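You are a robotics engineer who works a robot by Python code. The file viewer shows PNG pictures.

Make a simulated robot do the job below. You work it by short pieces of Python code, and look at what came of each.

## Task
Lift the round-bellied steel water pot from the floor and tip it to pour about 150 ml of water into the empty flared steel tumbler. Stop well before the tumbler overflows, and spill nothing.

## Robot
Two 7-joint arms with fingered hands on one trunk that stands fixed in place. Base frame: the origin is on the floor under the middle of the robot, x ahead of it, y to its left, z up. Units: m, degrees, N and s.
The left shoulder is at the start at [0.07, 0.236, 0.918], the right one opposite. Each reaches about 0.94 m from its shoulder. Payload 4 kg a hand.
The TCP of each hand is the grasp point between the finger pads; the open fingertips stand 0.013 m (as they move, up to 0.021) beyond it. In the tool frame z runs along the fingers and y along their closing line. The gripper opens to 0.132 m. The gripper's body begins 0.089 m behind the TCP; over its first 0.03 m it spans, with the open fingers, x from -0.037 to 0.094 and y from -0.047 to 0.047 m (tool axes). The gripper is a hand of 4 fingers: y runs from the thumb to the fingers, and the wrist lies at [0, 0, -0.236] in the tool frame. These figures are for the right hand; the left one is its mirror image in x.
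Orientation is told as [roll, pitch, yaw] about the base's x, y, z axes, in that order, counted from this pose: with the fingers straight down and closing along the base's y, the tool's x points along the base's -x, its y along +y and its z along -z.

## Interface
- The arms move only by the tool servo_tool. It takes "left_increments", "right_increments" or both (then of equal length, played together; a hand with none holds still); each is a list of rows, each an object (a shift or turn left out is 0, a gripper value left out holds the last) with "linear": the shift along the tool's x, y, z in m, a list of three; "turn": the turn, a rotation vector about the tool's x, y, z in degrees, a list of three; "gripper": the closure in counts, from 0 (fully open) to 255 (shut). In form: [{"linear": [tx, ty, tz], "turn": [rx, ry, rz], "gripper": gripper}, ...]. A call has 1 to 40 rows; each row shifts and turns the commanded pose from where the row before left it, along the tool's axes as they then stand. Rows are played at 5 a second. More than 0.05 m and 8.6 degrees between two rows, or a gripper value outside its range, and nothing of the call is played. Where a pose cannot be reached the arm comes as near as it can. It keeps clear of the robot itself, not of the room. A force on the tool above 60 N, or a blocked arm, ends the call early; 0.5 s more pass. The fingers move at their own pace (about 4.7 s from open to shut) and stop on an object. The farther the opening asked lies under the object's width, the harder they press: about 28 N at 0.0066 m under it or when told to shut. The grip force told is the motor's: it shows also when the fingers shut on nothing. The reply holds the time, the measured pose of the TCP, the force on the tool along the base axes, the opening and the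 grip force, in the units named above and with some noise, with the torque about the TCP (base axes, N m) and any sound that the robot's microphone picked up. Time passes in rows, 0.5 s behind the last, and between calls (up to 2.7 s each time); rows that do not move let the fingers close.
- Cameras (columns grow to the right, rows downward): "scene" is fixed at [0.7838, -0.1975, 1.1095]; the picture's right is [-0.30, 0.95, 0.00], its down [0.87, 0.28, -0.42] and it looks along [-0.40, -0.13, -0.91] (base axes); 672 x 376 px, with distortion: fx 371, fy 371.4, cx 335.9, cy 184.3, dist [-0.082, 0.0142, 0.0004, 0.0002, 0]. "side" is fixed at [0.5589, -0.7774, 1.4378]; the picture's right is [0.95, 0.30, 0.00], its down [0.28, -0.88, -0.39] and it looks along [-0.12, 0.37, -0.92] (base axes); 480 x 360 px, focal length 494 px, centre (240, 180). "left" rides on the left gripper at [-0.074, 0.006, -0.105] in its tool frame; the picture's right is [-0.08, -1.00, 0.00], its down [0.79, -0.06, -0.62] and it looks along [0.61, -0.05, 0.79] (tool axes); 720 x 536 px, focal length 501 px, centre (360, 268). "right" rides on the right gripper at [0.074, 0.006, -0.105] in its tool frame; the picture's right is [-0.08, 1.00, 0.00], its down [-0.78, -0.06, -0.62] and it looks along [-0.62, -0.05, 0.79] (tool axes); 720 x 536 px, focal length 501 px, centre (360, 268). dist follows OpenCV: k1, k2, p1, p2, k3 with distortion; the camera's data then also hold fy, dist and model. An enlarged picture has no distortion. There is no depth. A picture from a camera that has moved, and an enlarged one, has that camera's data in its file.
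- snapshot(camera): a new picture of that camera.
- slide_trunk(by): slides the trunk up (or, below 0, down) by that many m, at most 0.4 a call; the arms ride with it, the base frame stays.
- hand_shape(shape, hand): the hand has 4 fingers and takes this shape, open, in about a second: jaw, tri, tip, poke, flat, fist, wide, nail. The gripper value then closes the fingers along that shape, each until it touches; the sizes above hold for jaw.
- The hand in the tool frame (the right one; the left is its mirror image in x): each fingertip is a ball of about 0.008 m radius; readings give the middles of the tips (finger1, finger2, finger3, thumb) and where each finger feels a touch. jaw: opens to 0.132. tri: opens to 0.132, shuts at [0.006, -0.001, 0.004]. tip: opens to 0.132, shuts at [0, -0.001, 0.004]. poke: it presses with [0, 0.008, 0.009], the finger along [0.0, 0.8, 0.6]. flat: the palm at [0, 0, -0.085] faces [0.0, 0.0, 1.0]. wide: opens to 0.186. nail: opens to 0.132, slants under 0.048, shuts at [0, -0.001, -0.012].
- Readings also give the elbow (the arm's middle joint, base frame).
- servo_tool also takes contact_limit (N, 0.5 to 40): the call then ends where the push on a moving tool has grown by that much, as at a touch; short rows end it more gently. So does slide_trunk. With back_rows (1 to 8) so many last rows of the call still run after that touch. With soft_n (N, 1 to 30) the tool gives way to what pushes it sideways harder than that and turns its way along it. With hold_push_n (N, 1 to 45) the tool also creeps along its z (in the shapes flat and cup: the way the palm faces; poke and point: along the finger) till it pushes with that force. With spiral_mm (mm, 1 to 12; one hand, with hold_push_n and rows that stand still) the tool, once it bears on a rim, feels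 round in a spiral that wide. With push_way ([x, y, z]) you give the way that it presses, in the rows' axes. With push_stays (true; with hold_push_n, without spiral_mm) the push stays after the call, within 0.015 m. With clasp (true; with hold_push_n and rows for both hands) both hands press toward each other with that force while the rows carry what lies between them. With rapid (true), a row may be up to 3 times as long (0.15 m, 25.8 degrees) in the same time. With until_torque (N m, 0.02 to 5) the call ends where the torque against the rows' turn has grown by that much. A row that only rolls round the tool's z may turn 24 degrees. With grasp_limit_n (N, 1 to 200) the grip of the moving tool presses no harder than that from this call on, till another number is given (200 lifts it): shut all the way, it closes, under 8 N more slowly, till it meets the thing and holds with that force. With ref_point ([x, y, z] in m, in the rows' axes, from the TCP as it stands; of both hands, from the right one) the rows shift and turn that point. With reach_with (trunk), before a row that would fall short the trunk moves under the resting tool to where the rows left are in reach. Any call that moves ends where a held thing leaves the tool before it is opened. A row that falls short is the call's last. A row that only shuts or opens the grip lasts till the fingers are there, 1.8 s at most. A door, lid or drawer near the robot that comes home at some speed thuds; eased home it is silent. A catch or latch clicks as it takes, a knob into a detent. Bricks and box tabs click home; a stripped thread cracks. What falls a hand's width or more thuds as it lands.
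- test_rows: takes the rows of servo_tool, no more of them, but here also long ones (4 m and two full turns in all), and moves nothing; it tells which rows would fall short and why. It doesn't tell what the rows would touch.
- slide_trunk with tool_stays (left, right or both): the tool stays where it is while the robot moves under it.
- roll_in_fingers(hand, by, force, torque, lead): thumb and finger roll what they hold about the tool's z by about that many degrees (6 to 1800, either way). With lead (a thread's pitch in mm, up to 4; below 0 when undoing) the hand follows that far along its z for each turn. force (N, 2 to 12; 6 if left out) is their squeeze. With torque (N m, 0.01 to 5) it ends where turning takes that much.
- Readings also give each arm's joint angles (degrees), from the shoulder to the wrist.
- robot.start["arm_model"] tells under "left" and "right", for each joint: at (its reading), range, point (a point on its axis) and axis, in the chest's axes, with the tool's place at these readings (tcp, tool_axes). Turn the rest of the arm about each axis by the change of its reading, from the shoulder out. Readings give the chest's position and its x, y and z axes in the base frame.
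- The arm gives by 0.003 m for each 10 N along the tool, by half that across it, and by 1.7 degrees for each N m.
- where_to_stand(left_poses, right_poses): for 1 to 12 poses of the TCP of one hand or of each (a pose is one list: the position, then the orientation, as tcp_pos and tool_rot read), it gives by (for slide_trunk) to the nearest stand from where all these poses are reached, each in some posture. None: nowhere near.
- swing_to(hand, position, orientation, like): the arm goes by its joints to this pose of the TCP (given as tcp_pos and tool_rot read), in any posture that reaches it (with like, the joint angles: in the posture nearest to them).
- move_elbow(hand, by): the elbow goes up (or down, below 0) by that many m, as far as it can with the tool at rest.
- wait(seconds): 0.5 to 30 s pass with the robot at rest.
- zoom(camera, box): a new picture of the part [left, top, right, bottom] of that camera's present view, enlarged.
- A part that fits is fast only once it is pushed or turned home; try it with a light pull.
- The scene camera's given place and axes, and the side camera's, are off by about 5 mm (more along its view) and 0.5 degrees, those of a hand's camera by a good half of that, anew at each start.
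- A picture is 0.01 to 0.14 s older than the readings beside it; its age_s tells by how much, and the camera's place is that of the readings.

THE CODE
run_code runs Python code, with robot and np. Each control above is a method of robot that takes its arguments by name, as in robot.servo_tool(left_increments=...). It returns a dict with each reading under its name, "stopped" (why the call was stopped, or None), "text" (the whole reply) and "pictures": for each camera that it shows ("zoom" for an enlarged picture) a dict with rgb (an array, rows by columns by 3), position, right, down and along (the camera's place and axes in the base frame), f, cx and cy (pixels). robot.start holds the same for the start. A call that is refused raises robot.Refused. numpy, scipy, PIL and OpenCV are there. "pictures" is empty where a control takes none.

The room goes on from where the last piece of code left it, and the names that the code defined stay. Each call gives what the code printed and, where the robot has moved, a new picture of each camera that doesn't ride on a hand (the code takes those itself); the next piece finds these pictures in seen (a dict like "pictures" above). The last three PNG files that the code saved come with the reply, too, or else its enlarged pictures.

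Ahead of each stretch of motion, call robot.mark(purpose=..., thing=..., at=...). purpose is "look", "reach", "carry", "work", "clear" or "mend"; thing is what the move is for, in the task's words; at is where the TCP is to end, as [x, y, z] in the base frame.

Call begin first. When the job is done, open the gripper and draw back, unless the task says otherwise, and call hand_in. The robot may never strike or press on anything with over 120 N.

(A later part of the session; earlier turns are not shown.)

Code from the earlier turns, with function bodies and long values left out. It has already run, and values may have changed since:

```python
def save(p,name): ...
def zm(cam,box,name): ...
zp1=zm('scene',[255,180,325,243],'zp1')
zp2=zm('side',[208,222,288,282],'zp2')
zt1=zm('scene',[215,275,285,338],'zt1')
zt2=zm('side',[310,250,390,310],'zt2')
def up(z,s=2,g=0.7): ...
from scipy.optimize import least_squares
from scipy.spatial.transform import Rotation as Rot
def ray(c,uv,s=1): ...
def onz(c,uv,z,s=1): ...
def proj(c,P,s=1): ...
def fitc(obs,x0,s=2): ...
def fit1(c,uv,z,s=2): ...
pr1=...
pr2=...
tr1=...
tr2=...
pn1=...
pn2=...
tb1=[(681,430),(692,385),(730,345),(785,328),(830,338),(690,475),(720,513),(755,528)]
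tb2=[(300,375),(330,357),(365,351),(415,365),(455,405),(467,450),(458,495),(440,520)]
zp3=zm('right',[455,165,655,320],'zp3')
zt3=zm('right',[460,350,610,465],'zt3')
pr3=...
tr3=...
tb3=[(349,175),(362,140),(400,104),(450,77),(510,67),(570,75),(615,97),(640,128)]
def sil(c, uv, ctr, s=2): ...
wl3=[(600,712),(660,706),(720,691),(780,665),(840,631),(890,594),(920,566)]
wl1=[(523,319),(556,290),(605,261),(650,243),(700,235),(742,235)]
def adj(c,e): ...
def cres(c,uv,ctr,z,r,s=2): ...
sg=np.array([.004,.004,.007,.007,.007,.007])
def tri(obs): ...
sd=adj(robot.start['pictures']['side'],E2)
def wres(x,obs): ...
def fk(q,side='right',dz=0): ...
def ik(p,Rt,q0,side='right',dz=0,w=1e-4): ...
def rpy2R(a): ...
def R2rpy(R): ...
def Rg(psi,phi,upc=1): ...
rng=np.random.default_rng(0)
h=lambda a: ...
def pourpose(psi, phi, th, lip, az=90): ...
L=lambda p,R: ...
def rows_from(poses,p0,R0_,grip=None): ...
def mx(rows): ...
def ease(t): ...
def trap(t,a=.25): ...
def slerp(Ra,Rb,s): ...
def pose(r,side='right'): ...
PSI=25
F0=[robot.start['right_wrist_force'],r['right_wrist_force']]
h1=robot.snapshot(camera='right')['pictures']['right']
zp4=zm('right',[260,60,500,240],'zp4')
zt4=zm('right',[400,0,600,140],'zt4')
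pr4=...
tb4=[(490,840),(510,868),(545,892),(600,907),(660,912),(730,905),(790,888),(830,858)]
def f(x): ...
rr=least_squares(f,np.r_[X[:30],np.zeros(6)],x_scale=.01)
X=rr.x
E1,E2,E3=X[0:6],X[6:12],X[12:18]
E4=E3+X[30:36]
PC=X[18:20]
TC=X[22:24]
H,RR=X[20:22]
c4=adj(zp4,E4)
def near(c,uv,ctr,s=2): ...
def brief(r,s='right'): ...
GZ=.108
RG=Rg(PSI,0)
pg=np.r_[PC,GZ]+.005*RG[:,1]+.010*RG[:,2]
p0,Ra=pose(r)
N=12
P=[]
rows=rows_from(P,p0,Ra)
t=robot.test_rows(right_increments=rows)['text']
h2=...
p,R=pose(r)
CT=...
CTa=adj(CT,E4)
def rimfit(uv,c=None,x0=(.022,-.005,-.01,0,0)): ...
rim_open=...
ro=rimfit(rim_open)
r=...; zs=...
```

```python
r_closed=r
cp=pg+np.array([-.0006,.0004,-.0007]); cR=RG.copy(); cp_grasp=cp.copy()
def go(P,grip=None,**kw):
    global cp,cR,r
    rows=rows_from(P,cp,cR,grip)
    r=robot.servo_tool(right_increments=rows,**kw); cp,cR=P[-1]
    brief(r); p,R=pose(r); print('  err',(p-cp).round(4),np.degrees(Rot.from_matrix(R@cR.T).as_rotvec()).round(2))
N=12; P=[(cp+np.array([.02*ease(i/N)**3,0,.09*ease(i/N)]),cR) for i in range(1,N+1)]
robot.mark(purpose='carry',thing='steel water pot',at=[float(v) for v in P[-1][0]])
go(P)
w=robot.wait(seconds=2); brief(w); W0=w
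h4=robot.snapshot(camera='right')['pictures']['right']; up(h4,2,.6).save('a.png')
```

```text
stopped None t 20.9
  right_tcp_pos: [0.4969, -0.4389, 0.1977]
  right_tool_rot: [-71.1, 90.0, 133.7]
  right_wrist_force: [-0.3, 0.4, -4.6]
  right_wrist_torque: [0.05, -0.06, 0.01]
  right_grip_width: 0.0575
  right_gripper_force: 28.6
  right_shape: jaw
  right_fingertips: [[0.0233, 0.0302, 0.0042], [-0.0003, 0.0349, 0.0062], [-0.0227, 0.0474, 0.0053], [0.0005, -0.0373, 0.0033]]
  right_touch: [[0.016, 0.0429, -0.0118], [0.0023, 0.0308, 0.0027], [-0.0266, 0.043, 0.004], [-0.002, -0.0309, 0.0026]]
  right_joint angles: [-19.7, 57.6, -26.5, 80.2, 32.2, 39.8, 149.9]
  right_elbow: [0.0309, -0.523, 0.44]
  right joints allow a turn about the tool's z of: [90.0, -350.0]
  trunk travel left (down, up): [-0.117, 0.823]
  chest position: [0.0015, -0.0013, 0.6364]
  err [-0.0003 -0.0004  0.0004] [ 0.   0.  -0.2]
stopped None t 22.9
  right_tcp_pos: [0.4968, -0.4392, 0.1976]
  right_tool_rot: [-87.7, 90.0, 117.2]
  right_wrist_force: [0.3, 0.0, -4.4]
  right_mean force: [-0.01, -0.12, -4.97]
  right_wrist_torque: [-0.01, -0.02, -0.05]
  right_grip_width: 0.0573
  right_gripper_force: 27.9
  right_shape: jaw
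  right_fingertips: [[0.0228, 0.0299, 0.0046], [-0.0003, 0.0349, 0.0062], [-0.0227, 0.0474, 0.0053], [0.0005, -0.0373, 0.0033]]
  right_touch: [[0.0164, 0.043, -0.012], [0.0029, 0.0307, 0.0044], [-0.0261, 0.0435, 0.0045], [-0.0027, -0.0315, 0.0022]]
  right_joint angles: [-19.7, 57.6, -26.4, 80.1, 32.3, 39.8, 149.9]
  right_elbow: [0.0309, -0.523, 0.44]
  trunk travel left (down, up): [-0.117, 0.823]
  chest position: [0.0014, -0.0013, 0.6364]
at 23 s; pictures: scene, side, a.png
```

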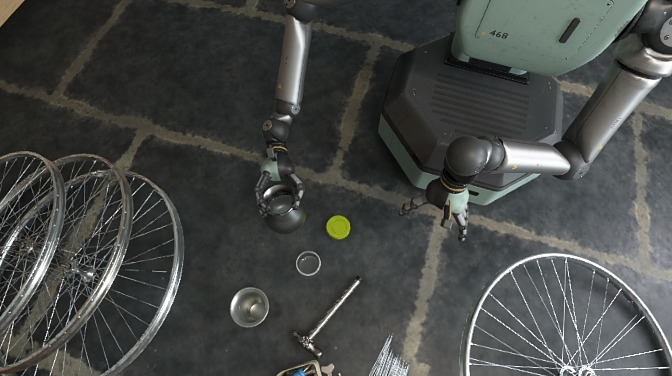

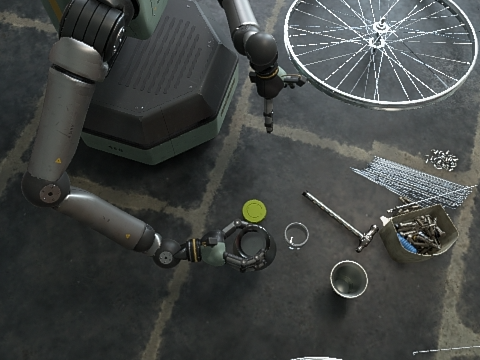

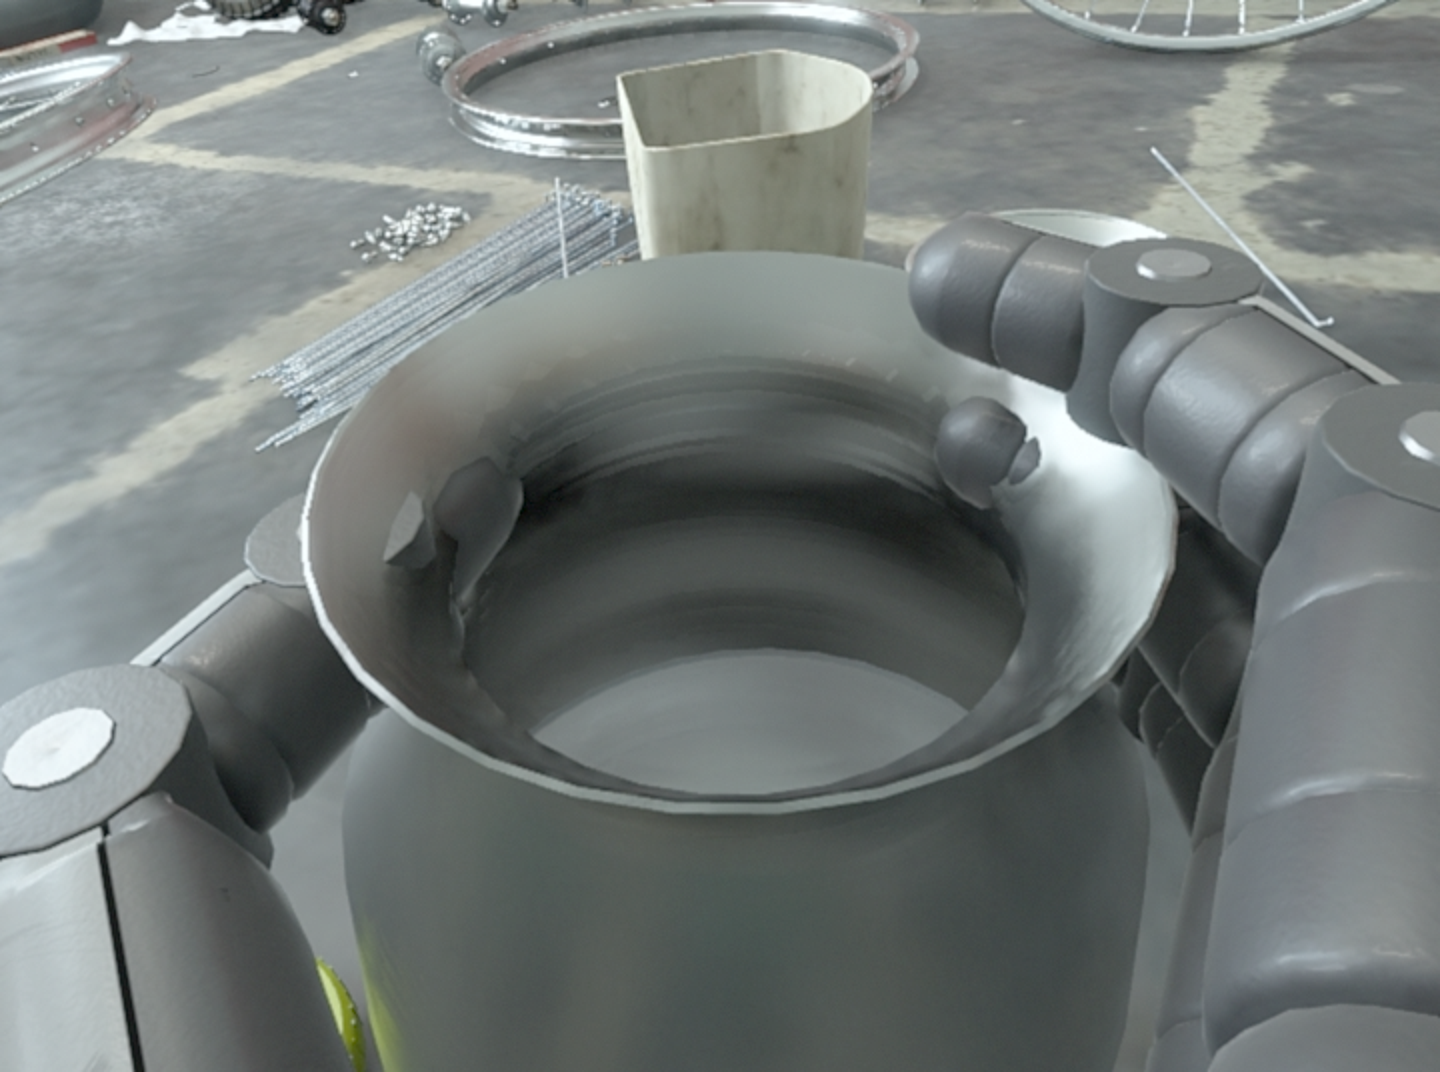

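```python
rim4=[(300,535),(312,475),(355,407),(430,342),(540,287),(640,261),(740,251),(830,255),(900,268),(1165,482),(1178,540),(1166,600),(1130,665),(1060,727),(960,773),(860,802),(740,814),(630,805),(530,783),(440,741),(370,692),(322,625)]
ro=rimfit(rim4); print(ro,np.degrees(np.arcsin(ro[1][1:])))
print(np.mean(F0,0))
pz=[.001,.0104,.0435,.079,.104,.116,.1296]; prad=np.array([.041,.051,.0597,.054,.0358,.0342,.044])-.0011
g=np.arange(-.06,.06,.001)+.0005; gz=np.arange(.0015,.1296,.001)
GX,GY,GZZ=np.meshgrid(g,g,gz,indexing='ij'); m=np.hypot(GX,GY)<np.interp(GZZ,pz,prad); VX,VZ=GX[m],GZZ[m]
VX=VX+rng.uniform(-.0005,.0005,len(VX))
print('cap',len(VX)/1000,[(z,(VZ<z).sum()/1000) for z in (.034,.036,.038,.04)])
for th in range(50,100,3):
    s,c=np.sin(np.radians(th)),np.cos(np.radians(th)); hh=VZ*c-VX*s
    lip=pz[-1]*c-prad[-1]*s; weir=max(pz[k]*c-prad[k]*s for k in (4,5,6))
    print(th,'retained by neck',(hh<weir).sum()//1000,'by lip only',(hh<lip).sum()//1000)
for z in (.034,.036,.038):
    print(round(z,3),np.linalg.norm(onz(adj(zp3,E3),wl3,z,2)[:,:2]-PC,axis=1).mean().round(4),np.linalg.norm(onz(adj(zp1,E1),wl1,z,2)[:,:2]-PC,axis=1).mean().round(4),np.interp(z,pz,prad))
tz=[0,.023,.052,.0727,.088,.098,.106,.1196]; trad=np.array([.0242,.027,.0304,.0328,.0348,.0366,.0387,.048])-.001
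def tvol(z):
    zz=np.linspace(.002,z,200); return np.trapezoid(np.pi*np.interp(zz,tz,trad)**2,zz)*1e6
print([(z,round(tvol(z))) for z in (.03,.04,.05,.06,.065,.07,.075,.08,.1196)])
```

```text
(array([ 0.0141, -0.0009, -0.0166]), array([ 0.9963,  0.0427, -0.074 ]), np.float64(0.00027)) [ 2.44727385 -4.24376685]
[ 0.45  -0.325 -0.1  ]
cap 974.052 [(0.034, np.float64(268.372)), (0.036, np.float64(288.308)), (0.038, np.float64(308.66)), (0.04, np.float64(329.34))]
50 retained by neck 631 by lip only 631
53 retained by neck 582 by lip only 582
56 retained by neck 535 by lip only 529
59 retained by neck 492 by lip only 475
62 retained by neck 448 by lip only 421
65 retained by neck 405 by lip only 369
68 retained by neck 364 by lip only 319
71 retained by neck 324 by lip only 272
74 retained by neck 286 by lip only 227
77 retained by neck 249 by lip only 185
80 retained by neck 214 by lip only 146
83 retained by neck 181 by lip only 111
86 retained by neck 150 by lip only 78
89 retained by neck 121 by lip only 50
92 retained by neck 94 by lip only 28
95 retained by neck 70 by lip only 12
98 retained by neck 50 by lip only 3
0.034 0.0596 0.058 0.05610302114803626
0.036 0.0578 0.0572 0.05662870090634441
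0.038 0.0561 0.0564 0.057154380664652574
[(0.03, 56), (0.04, 79), (0.05, 105), (0.06, 133), (0.065, 147), (0.07, 163), (0.075, 179), (0.08, 195), (0.1196, 372)]
at 23 s; pictures: none, as the robot has not moved
```

```python
PSI2=-15; U=np.array([np.cos(np.radians(PSI2+90)),np.sin(np.radians(PSI2+90)),0]); Z=np.array([0,0,1.])
inh=(ro[0],ro[1])
def potframe(inh):
    c,n=inh; n=n/np.linalg.norm(n); e=np.array([0,-1.,0]); e=e-n*(e@n); e/=np.linalg.norm(e); return c,n,e
def ppose(th,d,z,inh):
    c,n,e=potframe(inh); s,co=np.sin(np.radians(th)),np.cos(np.radians(th))
    nw=s*U+co*Z; ew=co*U-s*Z
    R=np.array([nw,ew,np.cross(nw,ew)]).T@np.array([n,e,np.cross(n,e)])
    return np.r_[TC,z]-d*U-R@(c+RR*e),R
def state(p,R,inh):
    c,n,e=potframe(inh); nw=R@n; dn=-Z+nw*nw[2]; dn/=np.linalg.norm(dn); lip=p+R@c+RR*dn
    return round(float(np.degrees(np.arccos(nw[2]))),1),(lip-np.r_[TC,0]).round(4)
ang=np.radians(np.arange(0,360,6)); zz=np.linspace(0,.1296,40); ro_=np.interp(zz,pz,prad+.0011)
rimT=np.c_[TC[0]+.05*np.cos(ang),TC[1]+.05*np.sin(ang),np.full(len(ang),.12)]
wa=np.radians(np.arange(0,360,1)); wn=np.array([.039,-.175,1]); wn/=np.linalg.norm(wn); wx=np.cross([0,1,0],wn); wx/=np.linalg.norm(wx); wy=np.cross(wn,wx)
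rimW=np.array([.82,-.965,.069])+.335*(np.cos(wa)[:,None]*wx+np.sin(wa)[:,None]*wy)+.012*wn
from scipy.spatial.distance import cdist
th_pts=np.concatenate([np.linspace(a,b,6) for a,b in [((0,-.033,-.087),(0,-.059,-.048)),((0,-.059,-.048),(0,-.047,-.016)),((0,-.047,-.016),(0,-.037,.003))]])
def clear(p,R,inh):
    c,n,e=potframe(inh); f_=np.cross(n,e)
    S=(c+(zz-H)[:,None,None]*n+ro_[:,None,None]*(np.cos(ang)[None,:,None]*e+np.sin(ang)[None,:,None]*f_)).reshape(-1,3)@R.T+p
    return cdist(S,rimT).min().round(3),(cdist(th_pts@R.T+p,rimT).min()-.013).round(3),cdist(S,rimW).min().round(3),S[:,2].min().round(3)
print(onz(sd,[(315,358)],.14))
pe,Re=ppose(50,.024,.182,inh)
N=26; P=[]
for i in range(1,N+1):
    t=i/N; s=ease(t); p=cp+(pe-cp)*s; p[2]=cp[2]+(pe[2]-cp[2])*s+.028*np.sin(np.pi*s); p[1]-=.015*np.sin(np.pi*s)
    P.append((p,slerp(cR,Re,s)))
for p,R in P[1::2]: print(p.round(3),state(p,R,inh),clear(p,R,inh))
P2=[ppose(*a,inh) for a in ((60,.02,.17),(68,.017,.164),(75,.016,.162),(82,.016,.161),(90,.016,.16))]
for p,R in P2: print(p.round(3),state(p,R,inh),clear(p,R,inh))
print(mx(rows_from(P,cp,cR)),robot.test_rows(right_increments=rows_from(P+P2,cp,cR))['text'])
```

```text
[[ 0.71113894 -0.66134226  0.14      ]]
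[ 0.501 -0.44   0.199] (4.2, array([-0.295 , -0.0391,  0.2099])) (np.float64(0.152), np.float64(0.215), np.float64(0.231), np.float64(0.081))
[ 0.513 -0.446  0.203] (3.0, array([-0.2969, -0.0181,  0.2156])) (np.float64(0.141), np.float64(0.204), np.float64(0.218), np.float64(0.086))
[ 0.531 -0.454  0.21 ] (4.6, array([-0.2637,  0.0163,  0.2213])) (np.float64(0.125), np.float64(0.187), np.float64(0.198), np.float64(0.092))
[ 0.554 -0.464  0.218] (8.9, array([-0.2257,  0.0167,  0.2257])) (np.float64(0.107), np.float64(0.166), np.float64(0.176), np.float64(0.098))
[ 0.58  -0.474  0.225] (14.4, array([-0.1922,  0.0098,  0.2284])) (np.float64(0.088), np.float64(0.144), np.float64(0.15), np.float64(0.104))
[ 0.609 -0.483  0.229] (20.4, array([-0.1594,  0.002 ,  0.2282])) (np.float64(0.071), np.float64(0.121), np.float64(0.123), np.float64(0.108))
[ 0.638 -0.491  0.23 ] (26.6, array([-0.1269, -0.0049,  0.2243])) (np.float64(0.056), np.float64(0.1), np.float64(0.1), np.float64(0.11))
[ 0.666 -0.497  0.228] (32.6, array([-0.0958, -0.0106,  0.217 ])) (np.float64(0.043), np.float64(0.081), np.float64(0.081), np.float64(0.109))
[ 0.692 -0.501  0.223] (38.2, array([-0.0672, -0.015 ,  0.2076])) (np.float64(0.034), np.float64(0.065), np.float64(0.065), np.float64(0.108))
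[ 0.715 -0.503  0.217] (43.0, array([-0.0426, -0.0183,  0.1979])) (np.float64(0.027), np.float64(0.051), np.float64(0.053), np.float64(0.105))
[ 0.733 -0.505  0.212] (46.7, array([-0.0233, -0.0209,  0.1896])) (np.float64(0.023), np.float64(0.038), np.float64(0.045), np.float64(0.103))
[ 0.745 -0.506  0.208] (49.1, array([-0.0107, -0.0226,  0.184 ])) (np.float64(0.02), np.float64(0.032), np.float64(0.04), np.float64(0.101))
[ 0.749 -0.506  0.207] (50.0, array([-0.0062, -0.0232,  0.182 ])) (np.float64(0.019), np.float64(0.03), np.float64(0.039), np.float64(0.1))
[ 0.752 -0.497  0.202] (60.0, array([-0.0052, -0.0193,  0.17  ])) (np.float64(0.018), np.float64(0.019), np.float64(0.043), np.float64(0.105))
[ 0.754 -0.49   0.201] (68.0, array([-0.0044, -0.0164,  0.164 ])) (np.float64(0.019), np.float64(0.015), np.float64(0.048), np.float64(0.113))
[ 0.755 -0.484  0.202] (75.0, array([-0.0041, -0.0155,  0.162 ])) (np.float64(0.023), np.float64(0.014), np.float64(0.054), np.float64(0.124))
[ 0.756 -0.479  0.204] (82.0, array([-0.0041, -0.0155,  0.161 ])) (np.float64(0.029), np.float64(0.014), np.float64(0.059), np.float64(0.134))
[ 0.758 -0.473  0.206] (90.0, array([-0.0041, -0.0155,  0.16  ])) (np.float64(0.035), np.float64(0.014), np.float64(0.068), np.float64(0.144))
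(np.float64(0.0152), np.float64(3.82)) every row is in reach
right fingertips at the last pose, as now bent (base frame): [[0.77, -0.454, 0.235], [0.763, -0.476, 0.241], [0.755, -0.497, 0.254], [0.76, -0.478, 0.169]]
at 23 s; pictures: scene, side
```

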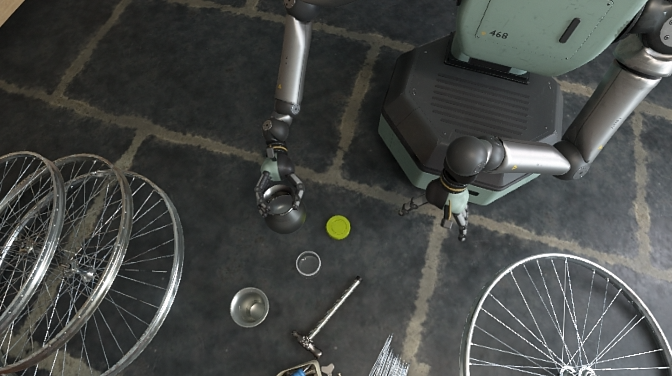

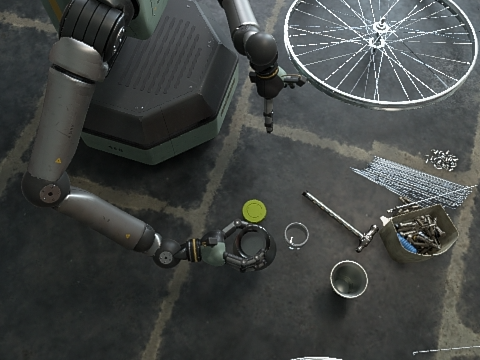

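```python
pe,Re=ppose(50,.024,.198,inh)
N=26; P=[]
for i in range(1,N+1):
    t=i/N; s=ease(t); p=cp+(pe-cp)*s; p[2]=cp[2]+(pe[2]-cp[2])*s+.022*np.sin(np.pi*s); p[1]-=.012*np.sin(np.pi*s)
    P.append((p,slerp(cR,Re,s)))
print(np.min([clear(p,R,inh) for p,R in P],0))
robot.mark(purpose='carry',thing='steel water pot',at=[float(v) for v in pe])
go(P)
h5=robot.snapshot(camera='right')['pictures']['right']; up(h5,2,.6).save('a.png')
zs1=zm('scene',[160,250,300,345],'zs1'); up(zs1,2,.6).save('b.png')
zs2=zm('side',[290,245,410,335],'zs2'); up(zs2,2,.6).save('c.png')
```

```text
[0.03  0.046 0.045 0.079]
stopped None t 28.4
  right_tcp_pos: [0.7488, -0.5077, 0.2225]
  right_tool_rot: [86.8, 37.7, -110.7]
  right_wrist_force: [0.4, 0.3, -6.0]
  right_wrist_torque: [0.18, -0.16, 0.0]
  right_grip_width: 0.0573
  right_gripper_force: 27.8
  right_shape: jaw
  right_fingertips: [[0.0228, 0.0299, 0.0046], [0.0004, 0.0343, 0.0051], [-0.0227, 0.0474, 0.0053], [0.0005, -0.0373, 0.0033]]
  right_touch: [[0.0168, 0.037, -0.0001], [0.0021, 0.03, 0.0038], [-0.0262, 0.042, 0.0044], [-0.0023, -0.0314, 0.0023]]
  right_joint angles: [22.6, 36.0, -39.6, 58.1, 34.7, -5.4, 90.2]
  right_elbow: [0.2046, -0.4249, 0.378]
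  right joints allow a turn about the tool's z of: [240.0, -330.0]
  trunk travel left (down, up): [-0.117, 0.823]
  chest position: [0.0016, -0.0011, 0.6381]
  err [-0.0004 -0.0016 -0.0006] [ 0.23 -0.14 -0.38]
zs1 {'position': array([ 0.7838, -0.1975,  1.1095]), 'right': array([-0.3031,  0.953 ,  0.    ]), 'down': array([ 0.8666,  0.2757, -0.4159]), 'along': array([-0.3963, -0.1261, -0.9094]), 'f': 1399.7, 'cx': 747.0, 'cy': -248.5, 'age_s': 0.125, 'rgb': (378, 672, 3)}
zs2 {'position': array([ 0.5589, -0.7774,  1.4378]), 'right': array([0.9538, 0.3004, 0.    ]), 'down': array([ 0.2772, -0.8799, -0.386 ]), 'along': array([-0.116 ,  0.3682, -0.9225]), 'f': 1978.2, 'cx': -200.0, 'cy': -260.0, 'age_s': 0.115, 'rgb': (360, 480, 3)}
at 28 s; pictures: scene, side, a.png, b.png, c.png
```

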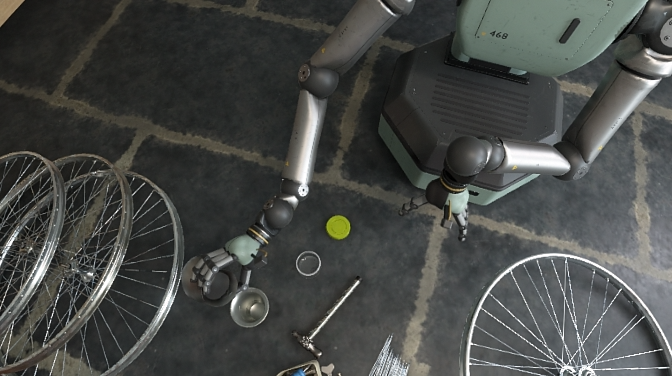

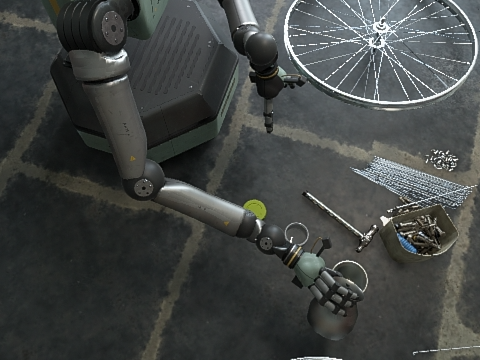

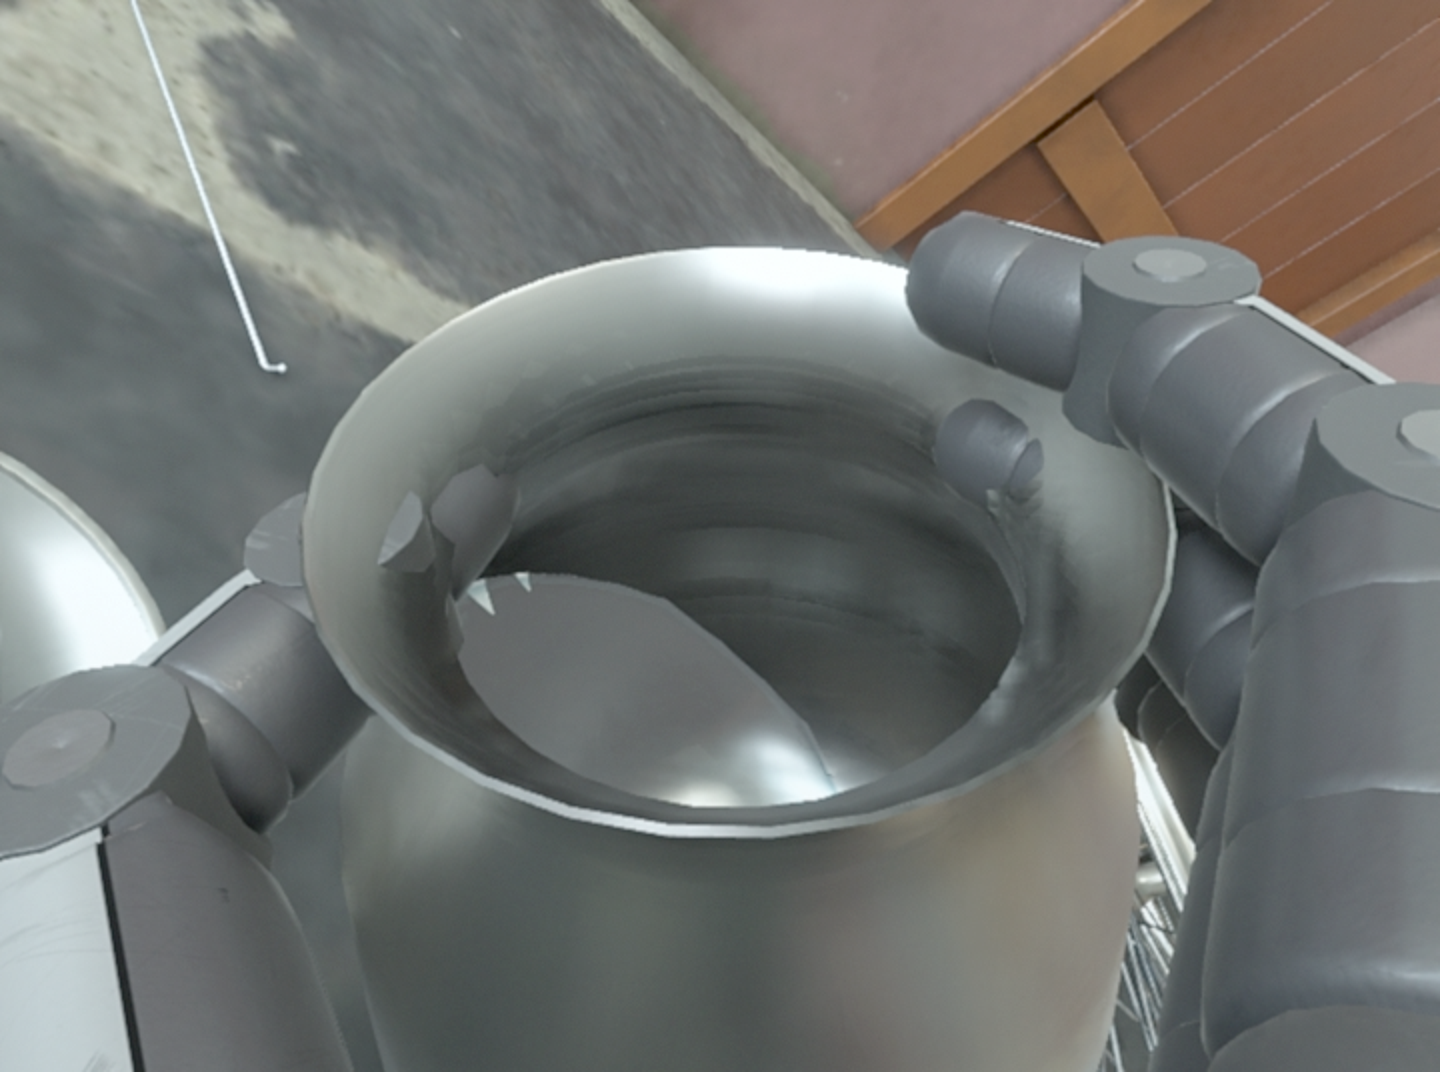

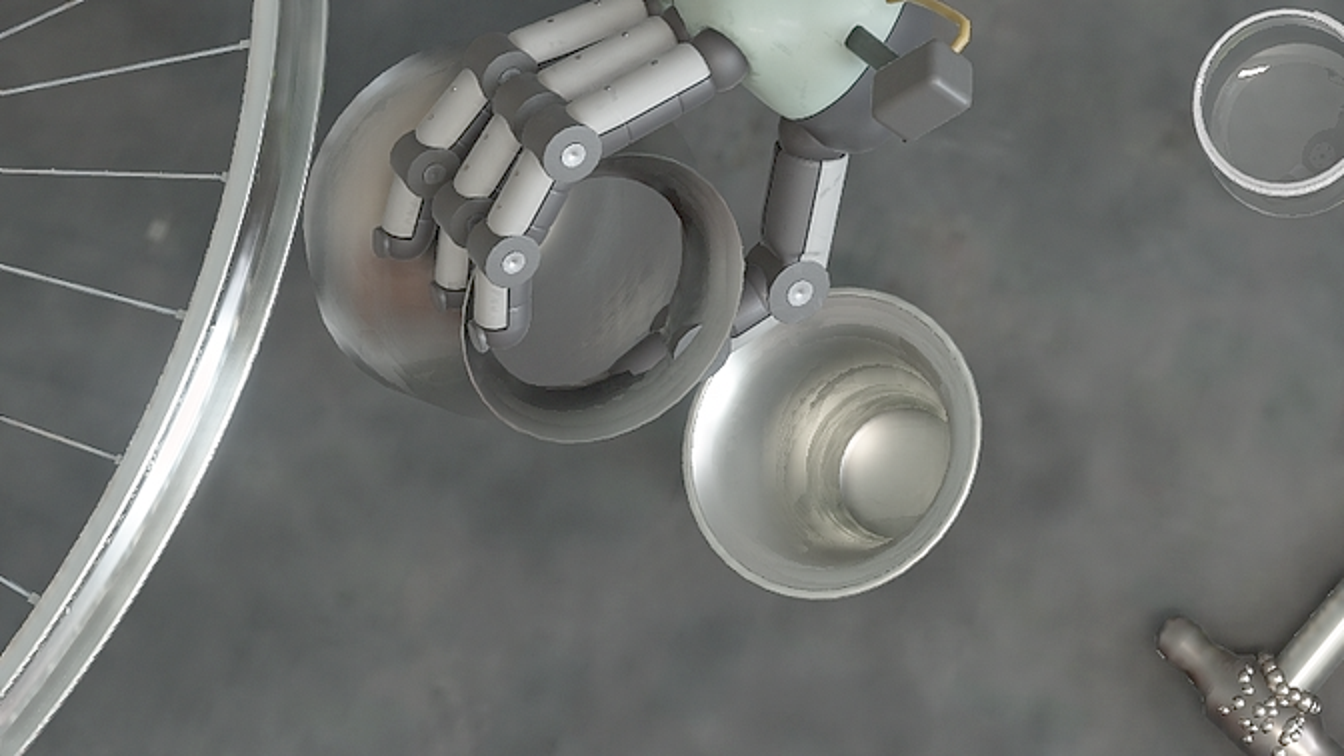

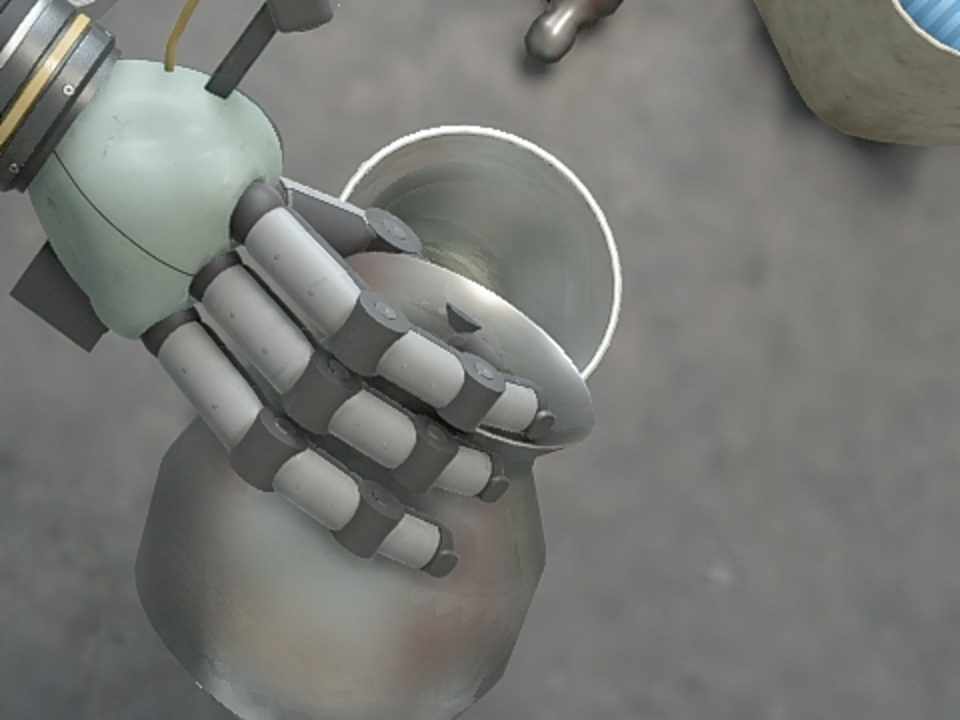

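```python
rim5=[(300,535),(314,468),(360,393),(430,334),(520,287),(630,256),(740,246),(830,252),(900,268),(1165,482),(1176,540),(1168,600),(1125,680),(1060,740),(960,794),(860,826),(740,839),(630,832),(530,806),(440,763),(360,697),(320,635)]
ro=rimfit(rim5); print(ro,np.degrees(np.arcsin(ro[1][1:]))); inh=(ro[0],ro[1])
p,R=pose(r); print(state(p,R,inh))
from PIL import ImageDraw
def overlay(z,E,sets,name,s=2):
    im=up(z,s,.6); d=ImageDraw.Draw(im)
    for Pn,col in sets:
        for u_,v_ in proj(adj(z,E),Pn,s): d.ellipse([u_-1.5,v_-1.5,u_+1.5,v_+1.5],fill=col)
    im.save(name)
def potring(p,R,inh,z,rad):
    c,n,e=potframe(inh); return (c+(z-H)*n+rad*(np.cos(ang)[:,None]*e+np.sin(ang)[:,None]*np.cross(n,e)))@R.T+p
sets=[(potring(p,R,inh,H,RR),'red'),(potring(p,R,inh,.0435,.0597),'yellow'),(rimT,'lime')]
overlay(h5,E4,sets,'a.png'); overlay(zs1,E1,sets,'b.png'); overlay(zs2,E2,sets,'c.png')
```

```text
(array([ 0.0137, -0.0011, -0.0173]), array([ 0.9923,  0.0579, -0.1097]), np.float64(0.00011)) [ 3.319282   -6.29802218]
(48.9, array([-0.0083, -0.0238,  0.1976]))
at 28 s; pictures: a.png, b.png, c.png
```

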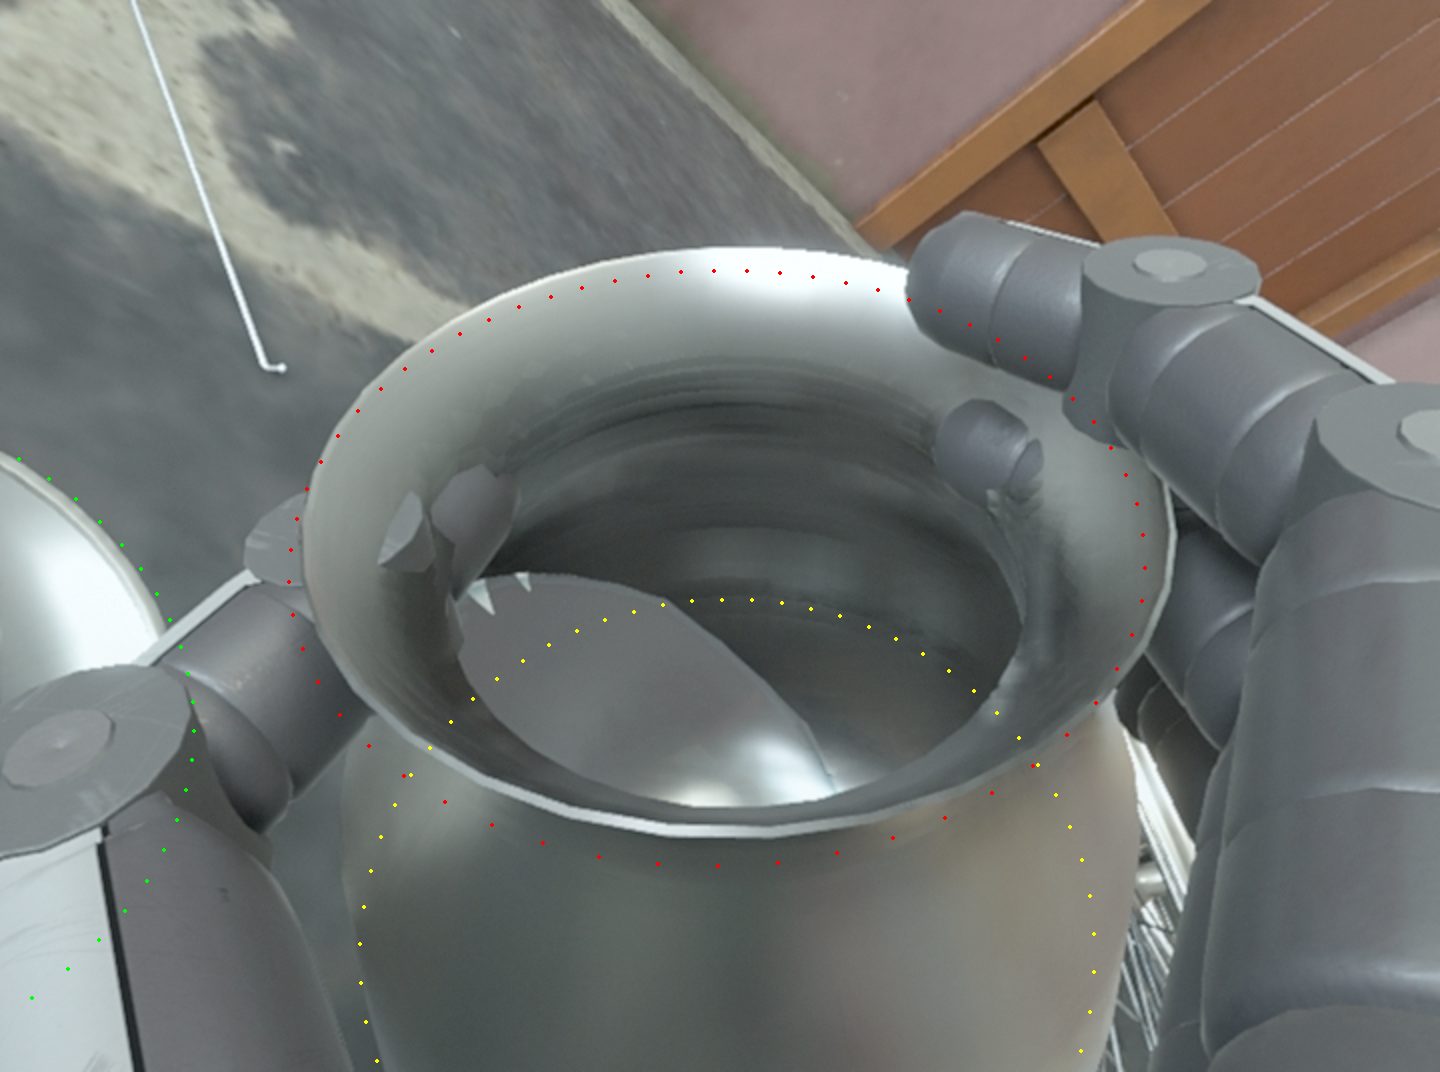

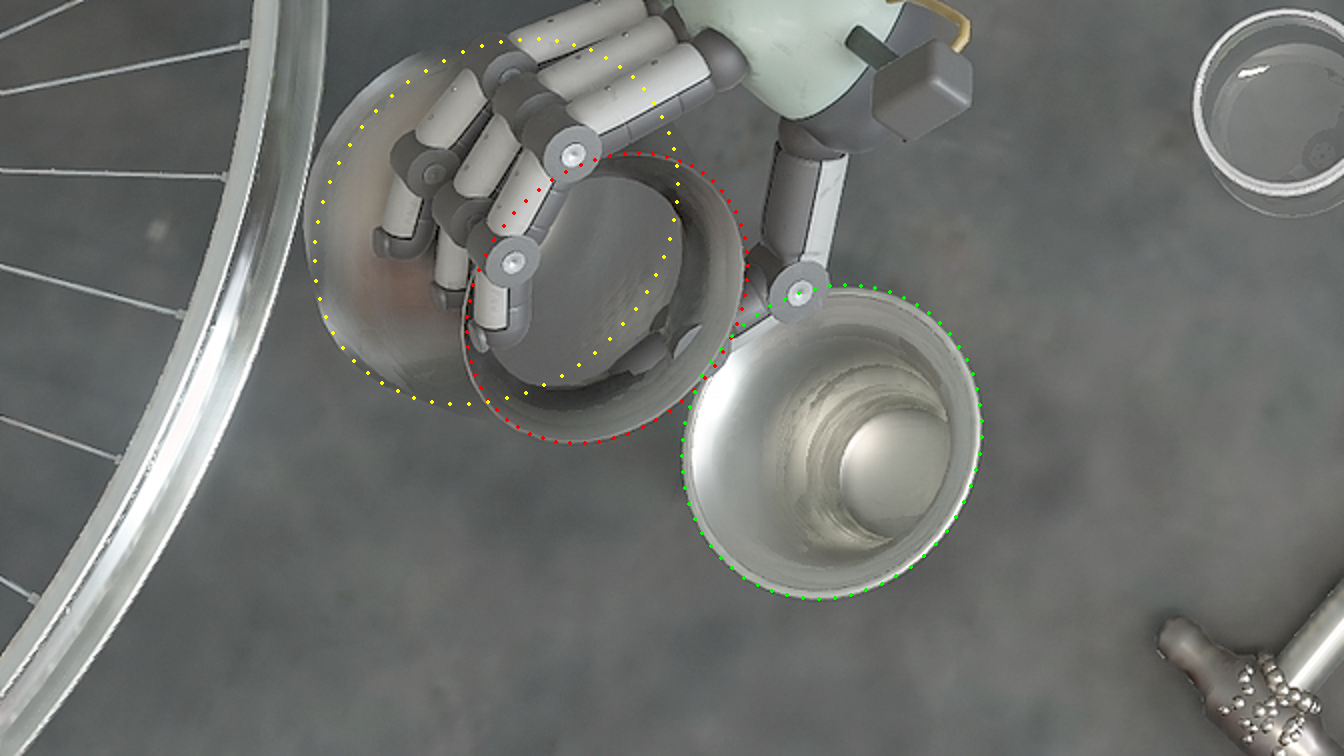

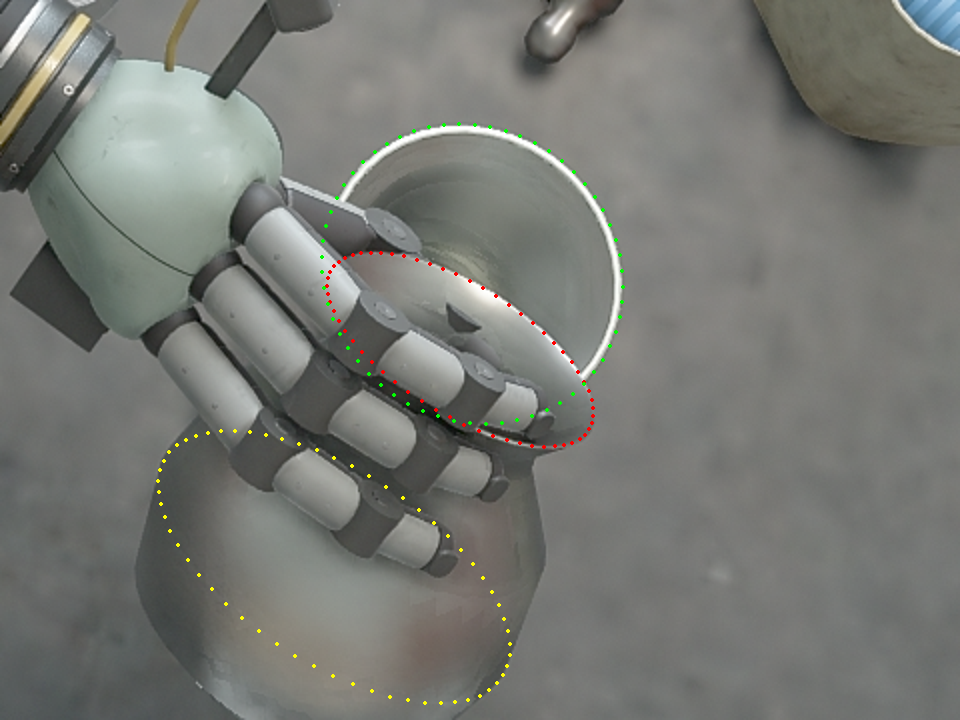

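```python
def potvol(uv,R,inh):
    c,n,e=potframe(inh); d=ray(CTa,uv,2); o=CTa['position']; upv=R.T@Z; out=[]
    th=np.arccos(upv@n); hh=VZ*np.cos(th)-VX*np.sin(th)
    for di in d:
        t=np.arange(.05,.3,.0002); Pn=o+t[:,None]*di-(c-H*n); z=Pn@n; rad=np.linalg.norm(Pn-z[:,None]*n,axis=1)
        k=np.where((z<H)&(z>0)&(rad<np.interp(z,pz,prad)))[0][-1]
        out.append((round(z[k],3),int((hh<Pn[k]@upv).sum()/1000)))
    return out
print(potvol([(480,580),(530,573),(580,578),(630,588),(668,601),(730,655),(800,718),(832,780)],R,inh))
```

```text
[(np.float64(0.076), 275), (np.float64(0.069), 275), (np.float64(0.06), 271), (np.float64(0.05), 275), (np.float64(0.043), 280), (np.float64(0.028), 275), (np.float64(0.013), 290), (np.float64(0.004), 282)]
at 28 s; pictures: none, as the robot has not moved
```

```python
from scipy.interpolate import PchipInterpolator as PI
fd=PI([45,50,60,68,75,95],[.026,.024,.019,.016,.015,.015]); fz=PI([45,49,60,68,75,95],[.205,.198,.174,.164,.162,.160])
ft=PI([0,1,4,12,18,34,36],[49.1,49.4,53,66,70.5,77.7,78])
pa,Ra=ppose(49.1,float(fd(49.1)),float(fz(49.1)),inh); dp=cp-pa; dR=Rot.from_matrix(cR@Ra.T).as_rotvec()
P=[]
for i in range(1,37):
    th=float(ft(i)); p,R=ppose(th,float(fd(th)),float(fz(th)),inh); k=1-ease(i/9)
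    P.append((p+k*dp,Rot.from_rotvec(k*dR).as_matrix()@R))
print(np.min([clear(p,R,inh) for p,R in P],0),mx(rows_from(P,cp,cR)))
robot.mark(purpose='work',thing='pour water from the pot into the tumbler',at=[float(v) for v in P[-1][0]])
go(P)
ha=robot.snapshot(camera='right')['pictures']['right']; up(ha,2,.6).save('a.png')
w=robot.wait(seconds=2); print(w['right_mean force'],w['clock'])
zs1=zm('scene',[215,275,285,338],'zs1'); up(zs1,2,.7).save('b.png')
zs2=zm('side',[310,250,390,310],'zs2'); up(zs2,2,.7).save('c.png')
```

```text
[0.018 0.014 0.044 0.109] (np.float64(0.0033), np.float64(1.86))
stopped None t 36.1
  right_tcp_pos: [0.7545, -0.4833, 0.2024]
  right_tool_rot: [88.9, 8.9, -111.6]
  right_wrist_force: [0.3, 0.0, -4.0]
  right_wrist_torque: [0.24, -0.1, -0.01]
  right_grip_width: 0.0546
  right_gripper_force: 28.2
  right_shape: jaw
  right_fingertips: [[0.0231, 0.0191, 0.0018], [-0.0003, 0.035, 0.0066], [-0.0224, 0.046, 0.0046], [0.0005, -0.0373, 0.0033]]
  right_touch: [-, [0.0015, 0.032, 0.0045], [-0.0259, 0.0414, 0.0037], [-0.0021, -0.0315, 0.0021]]
  right_joint angles: [27.5, 30.8, -49.1, 49.0, 42.9, -6.8, 65.6]
  right_elbow: [0.2331, -0.389, 0.3741]
  right joints allow a turn about the tool's z of: [270.0, -300.0]
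  trunk travel left (down, up): [-0.117, 0.823]
  chest position: [0.0016, -0.001, 0.6381]
  err [-0.0014 -0.0016 -0.0009] [ 0.3   0.03 -0.2 ]
[0.3, 0.08, -4.86] 38.8
zs1 {'position': array([ 0.7838, -0.1975,  1.1095]), 'right': array([-0.3031,  0.953 ,  0.    ]), 'down': array([ 0.8666,  0.2757, -0.4159]), 'along': array([-0.3963, -0.1261, -0.9094]), 'f': 2127.8, 'cx': 837.6, 'cy': -522.8, 'age_s': 0.103, 'rgb': (378, 672, 3)}
zs2 {'position': array([ 0.5589, -0.7774,  1.4378]), 'right': array([0.9538, 0.3004, 0.    ]), 'down': array([ 0.2772, -0.8799, -0.386 ]), 'along': array([-0.116 ,  0.3682, -0.9225]), 'f': 2967.3, 'cx': -420.0, 'cy': -420.0, 'age_s': 0.103, 'rgb': (360, 480, 3)}
at 39 s; pictures: scene, side, a.png, b.png, c.png
```

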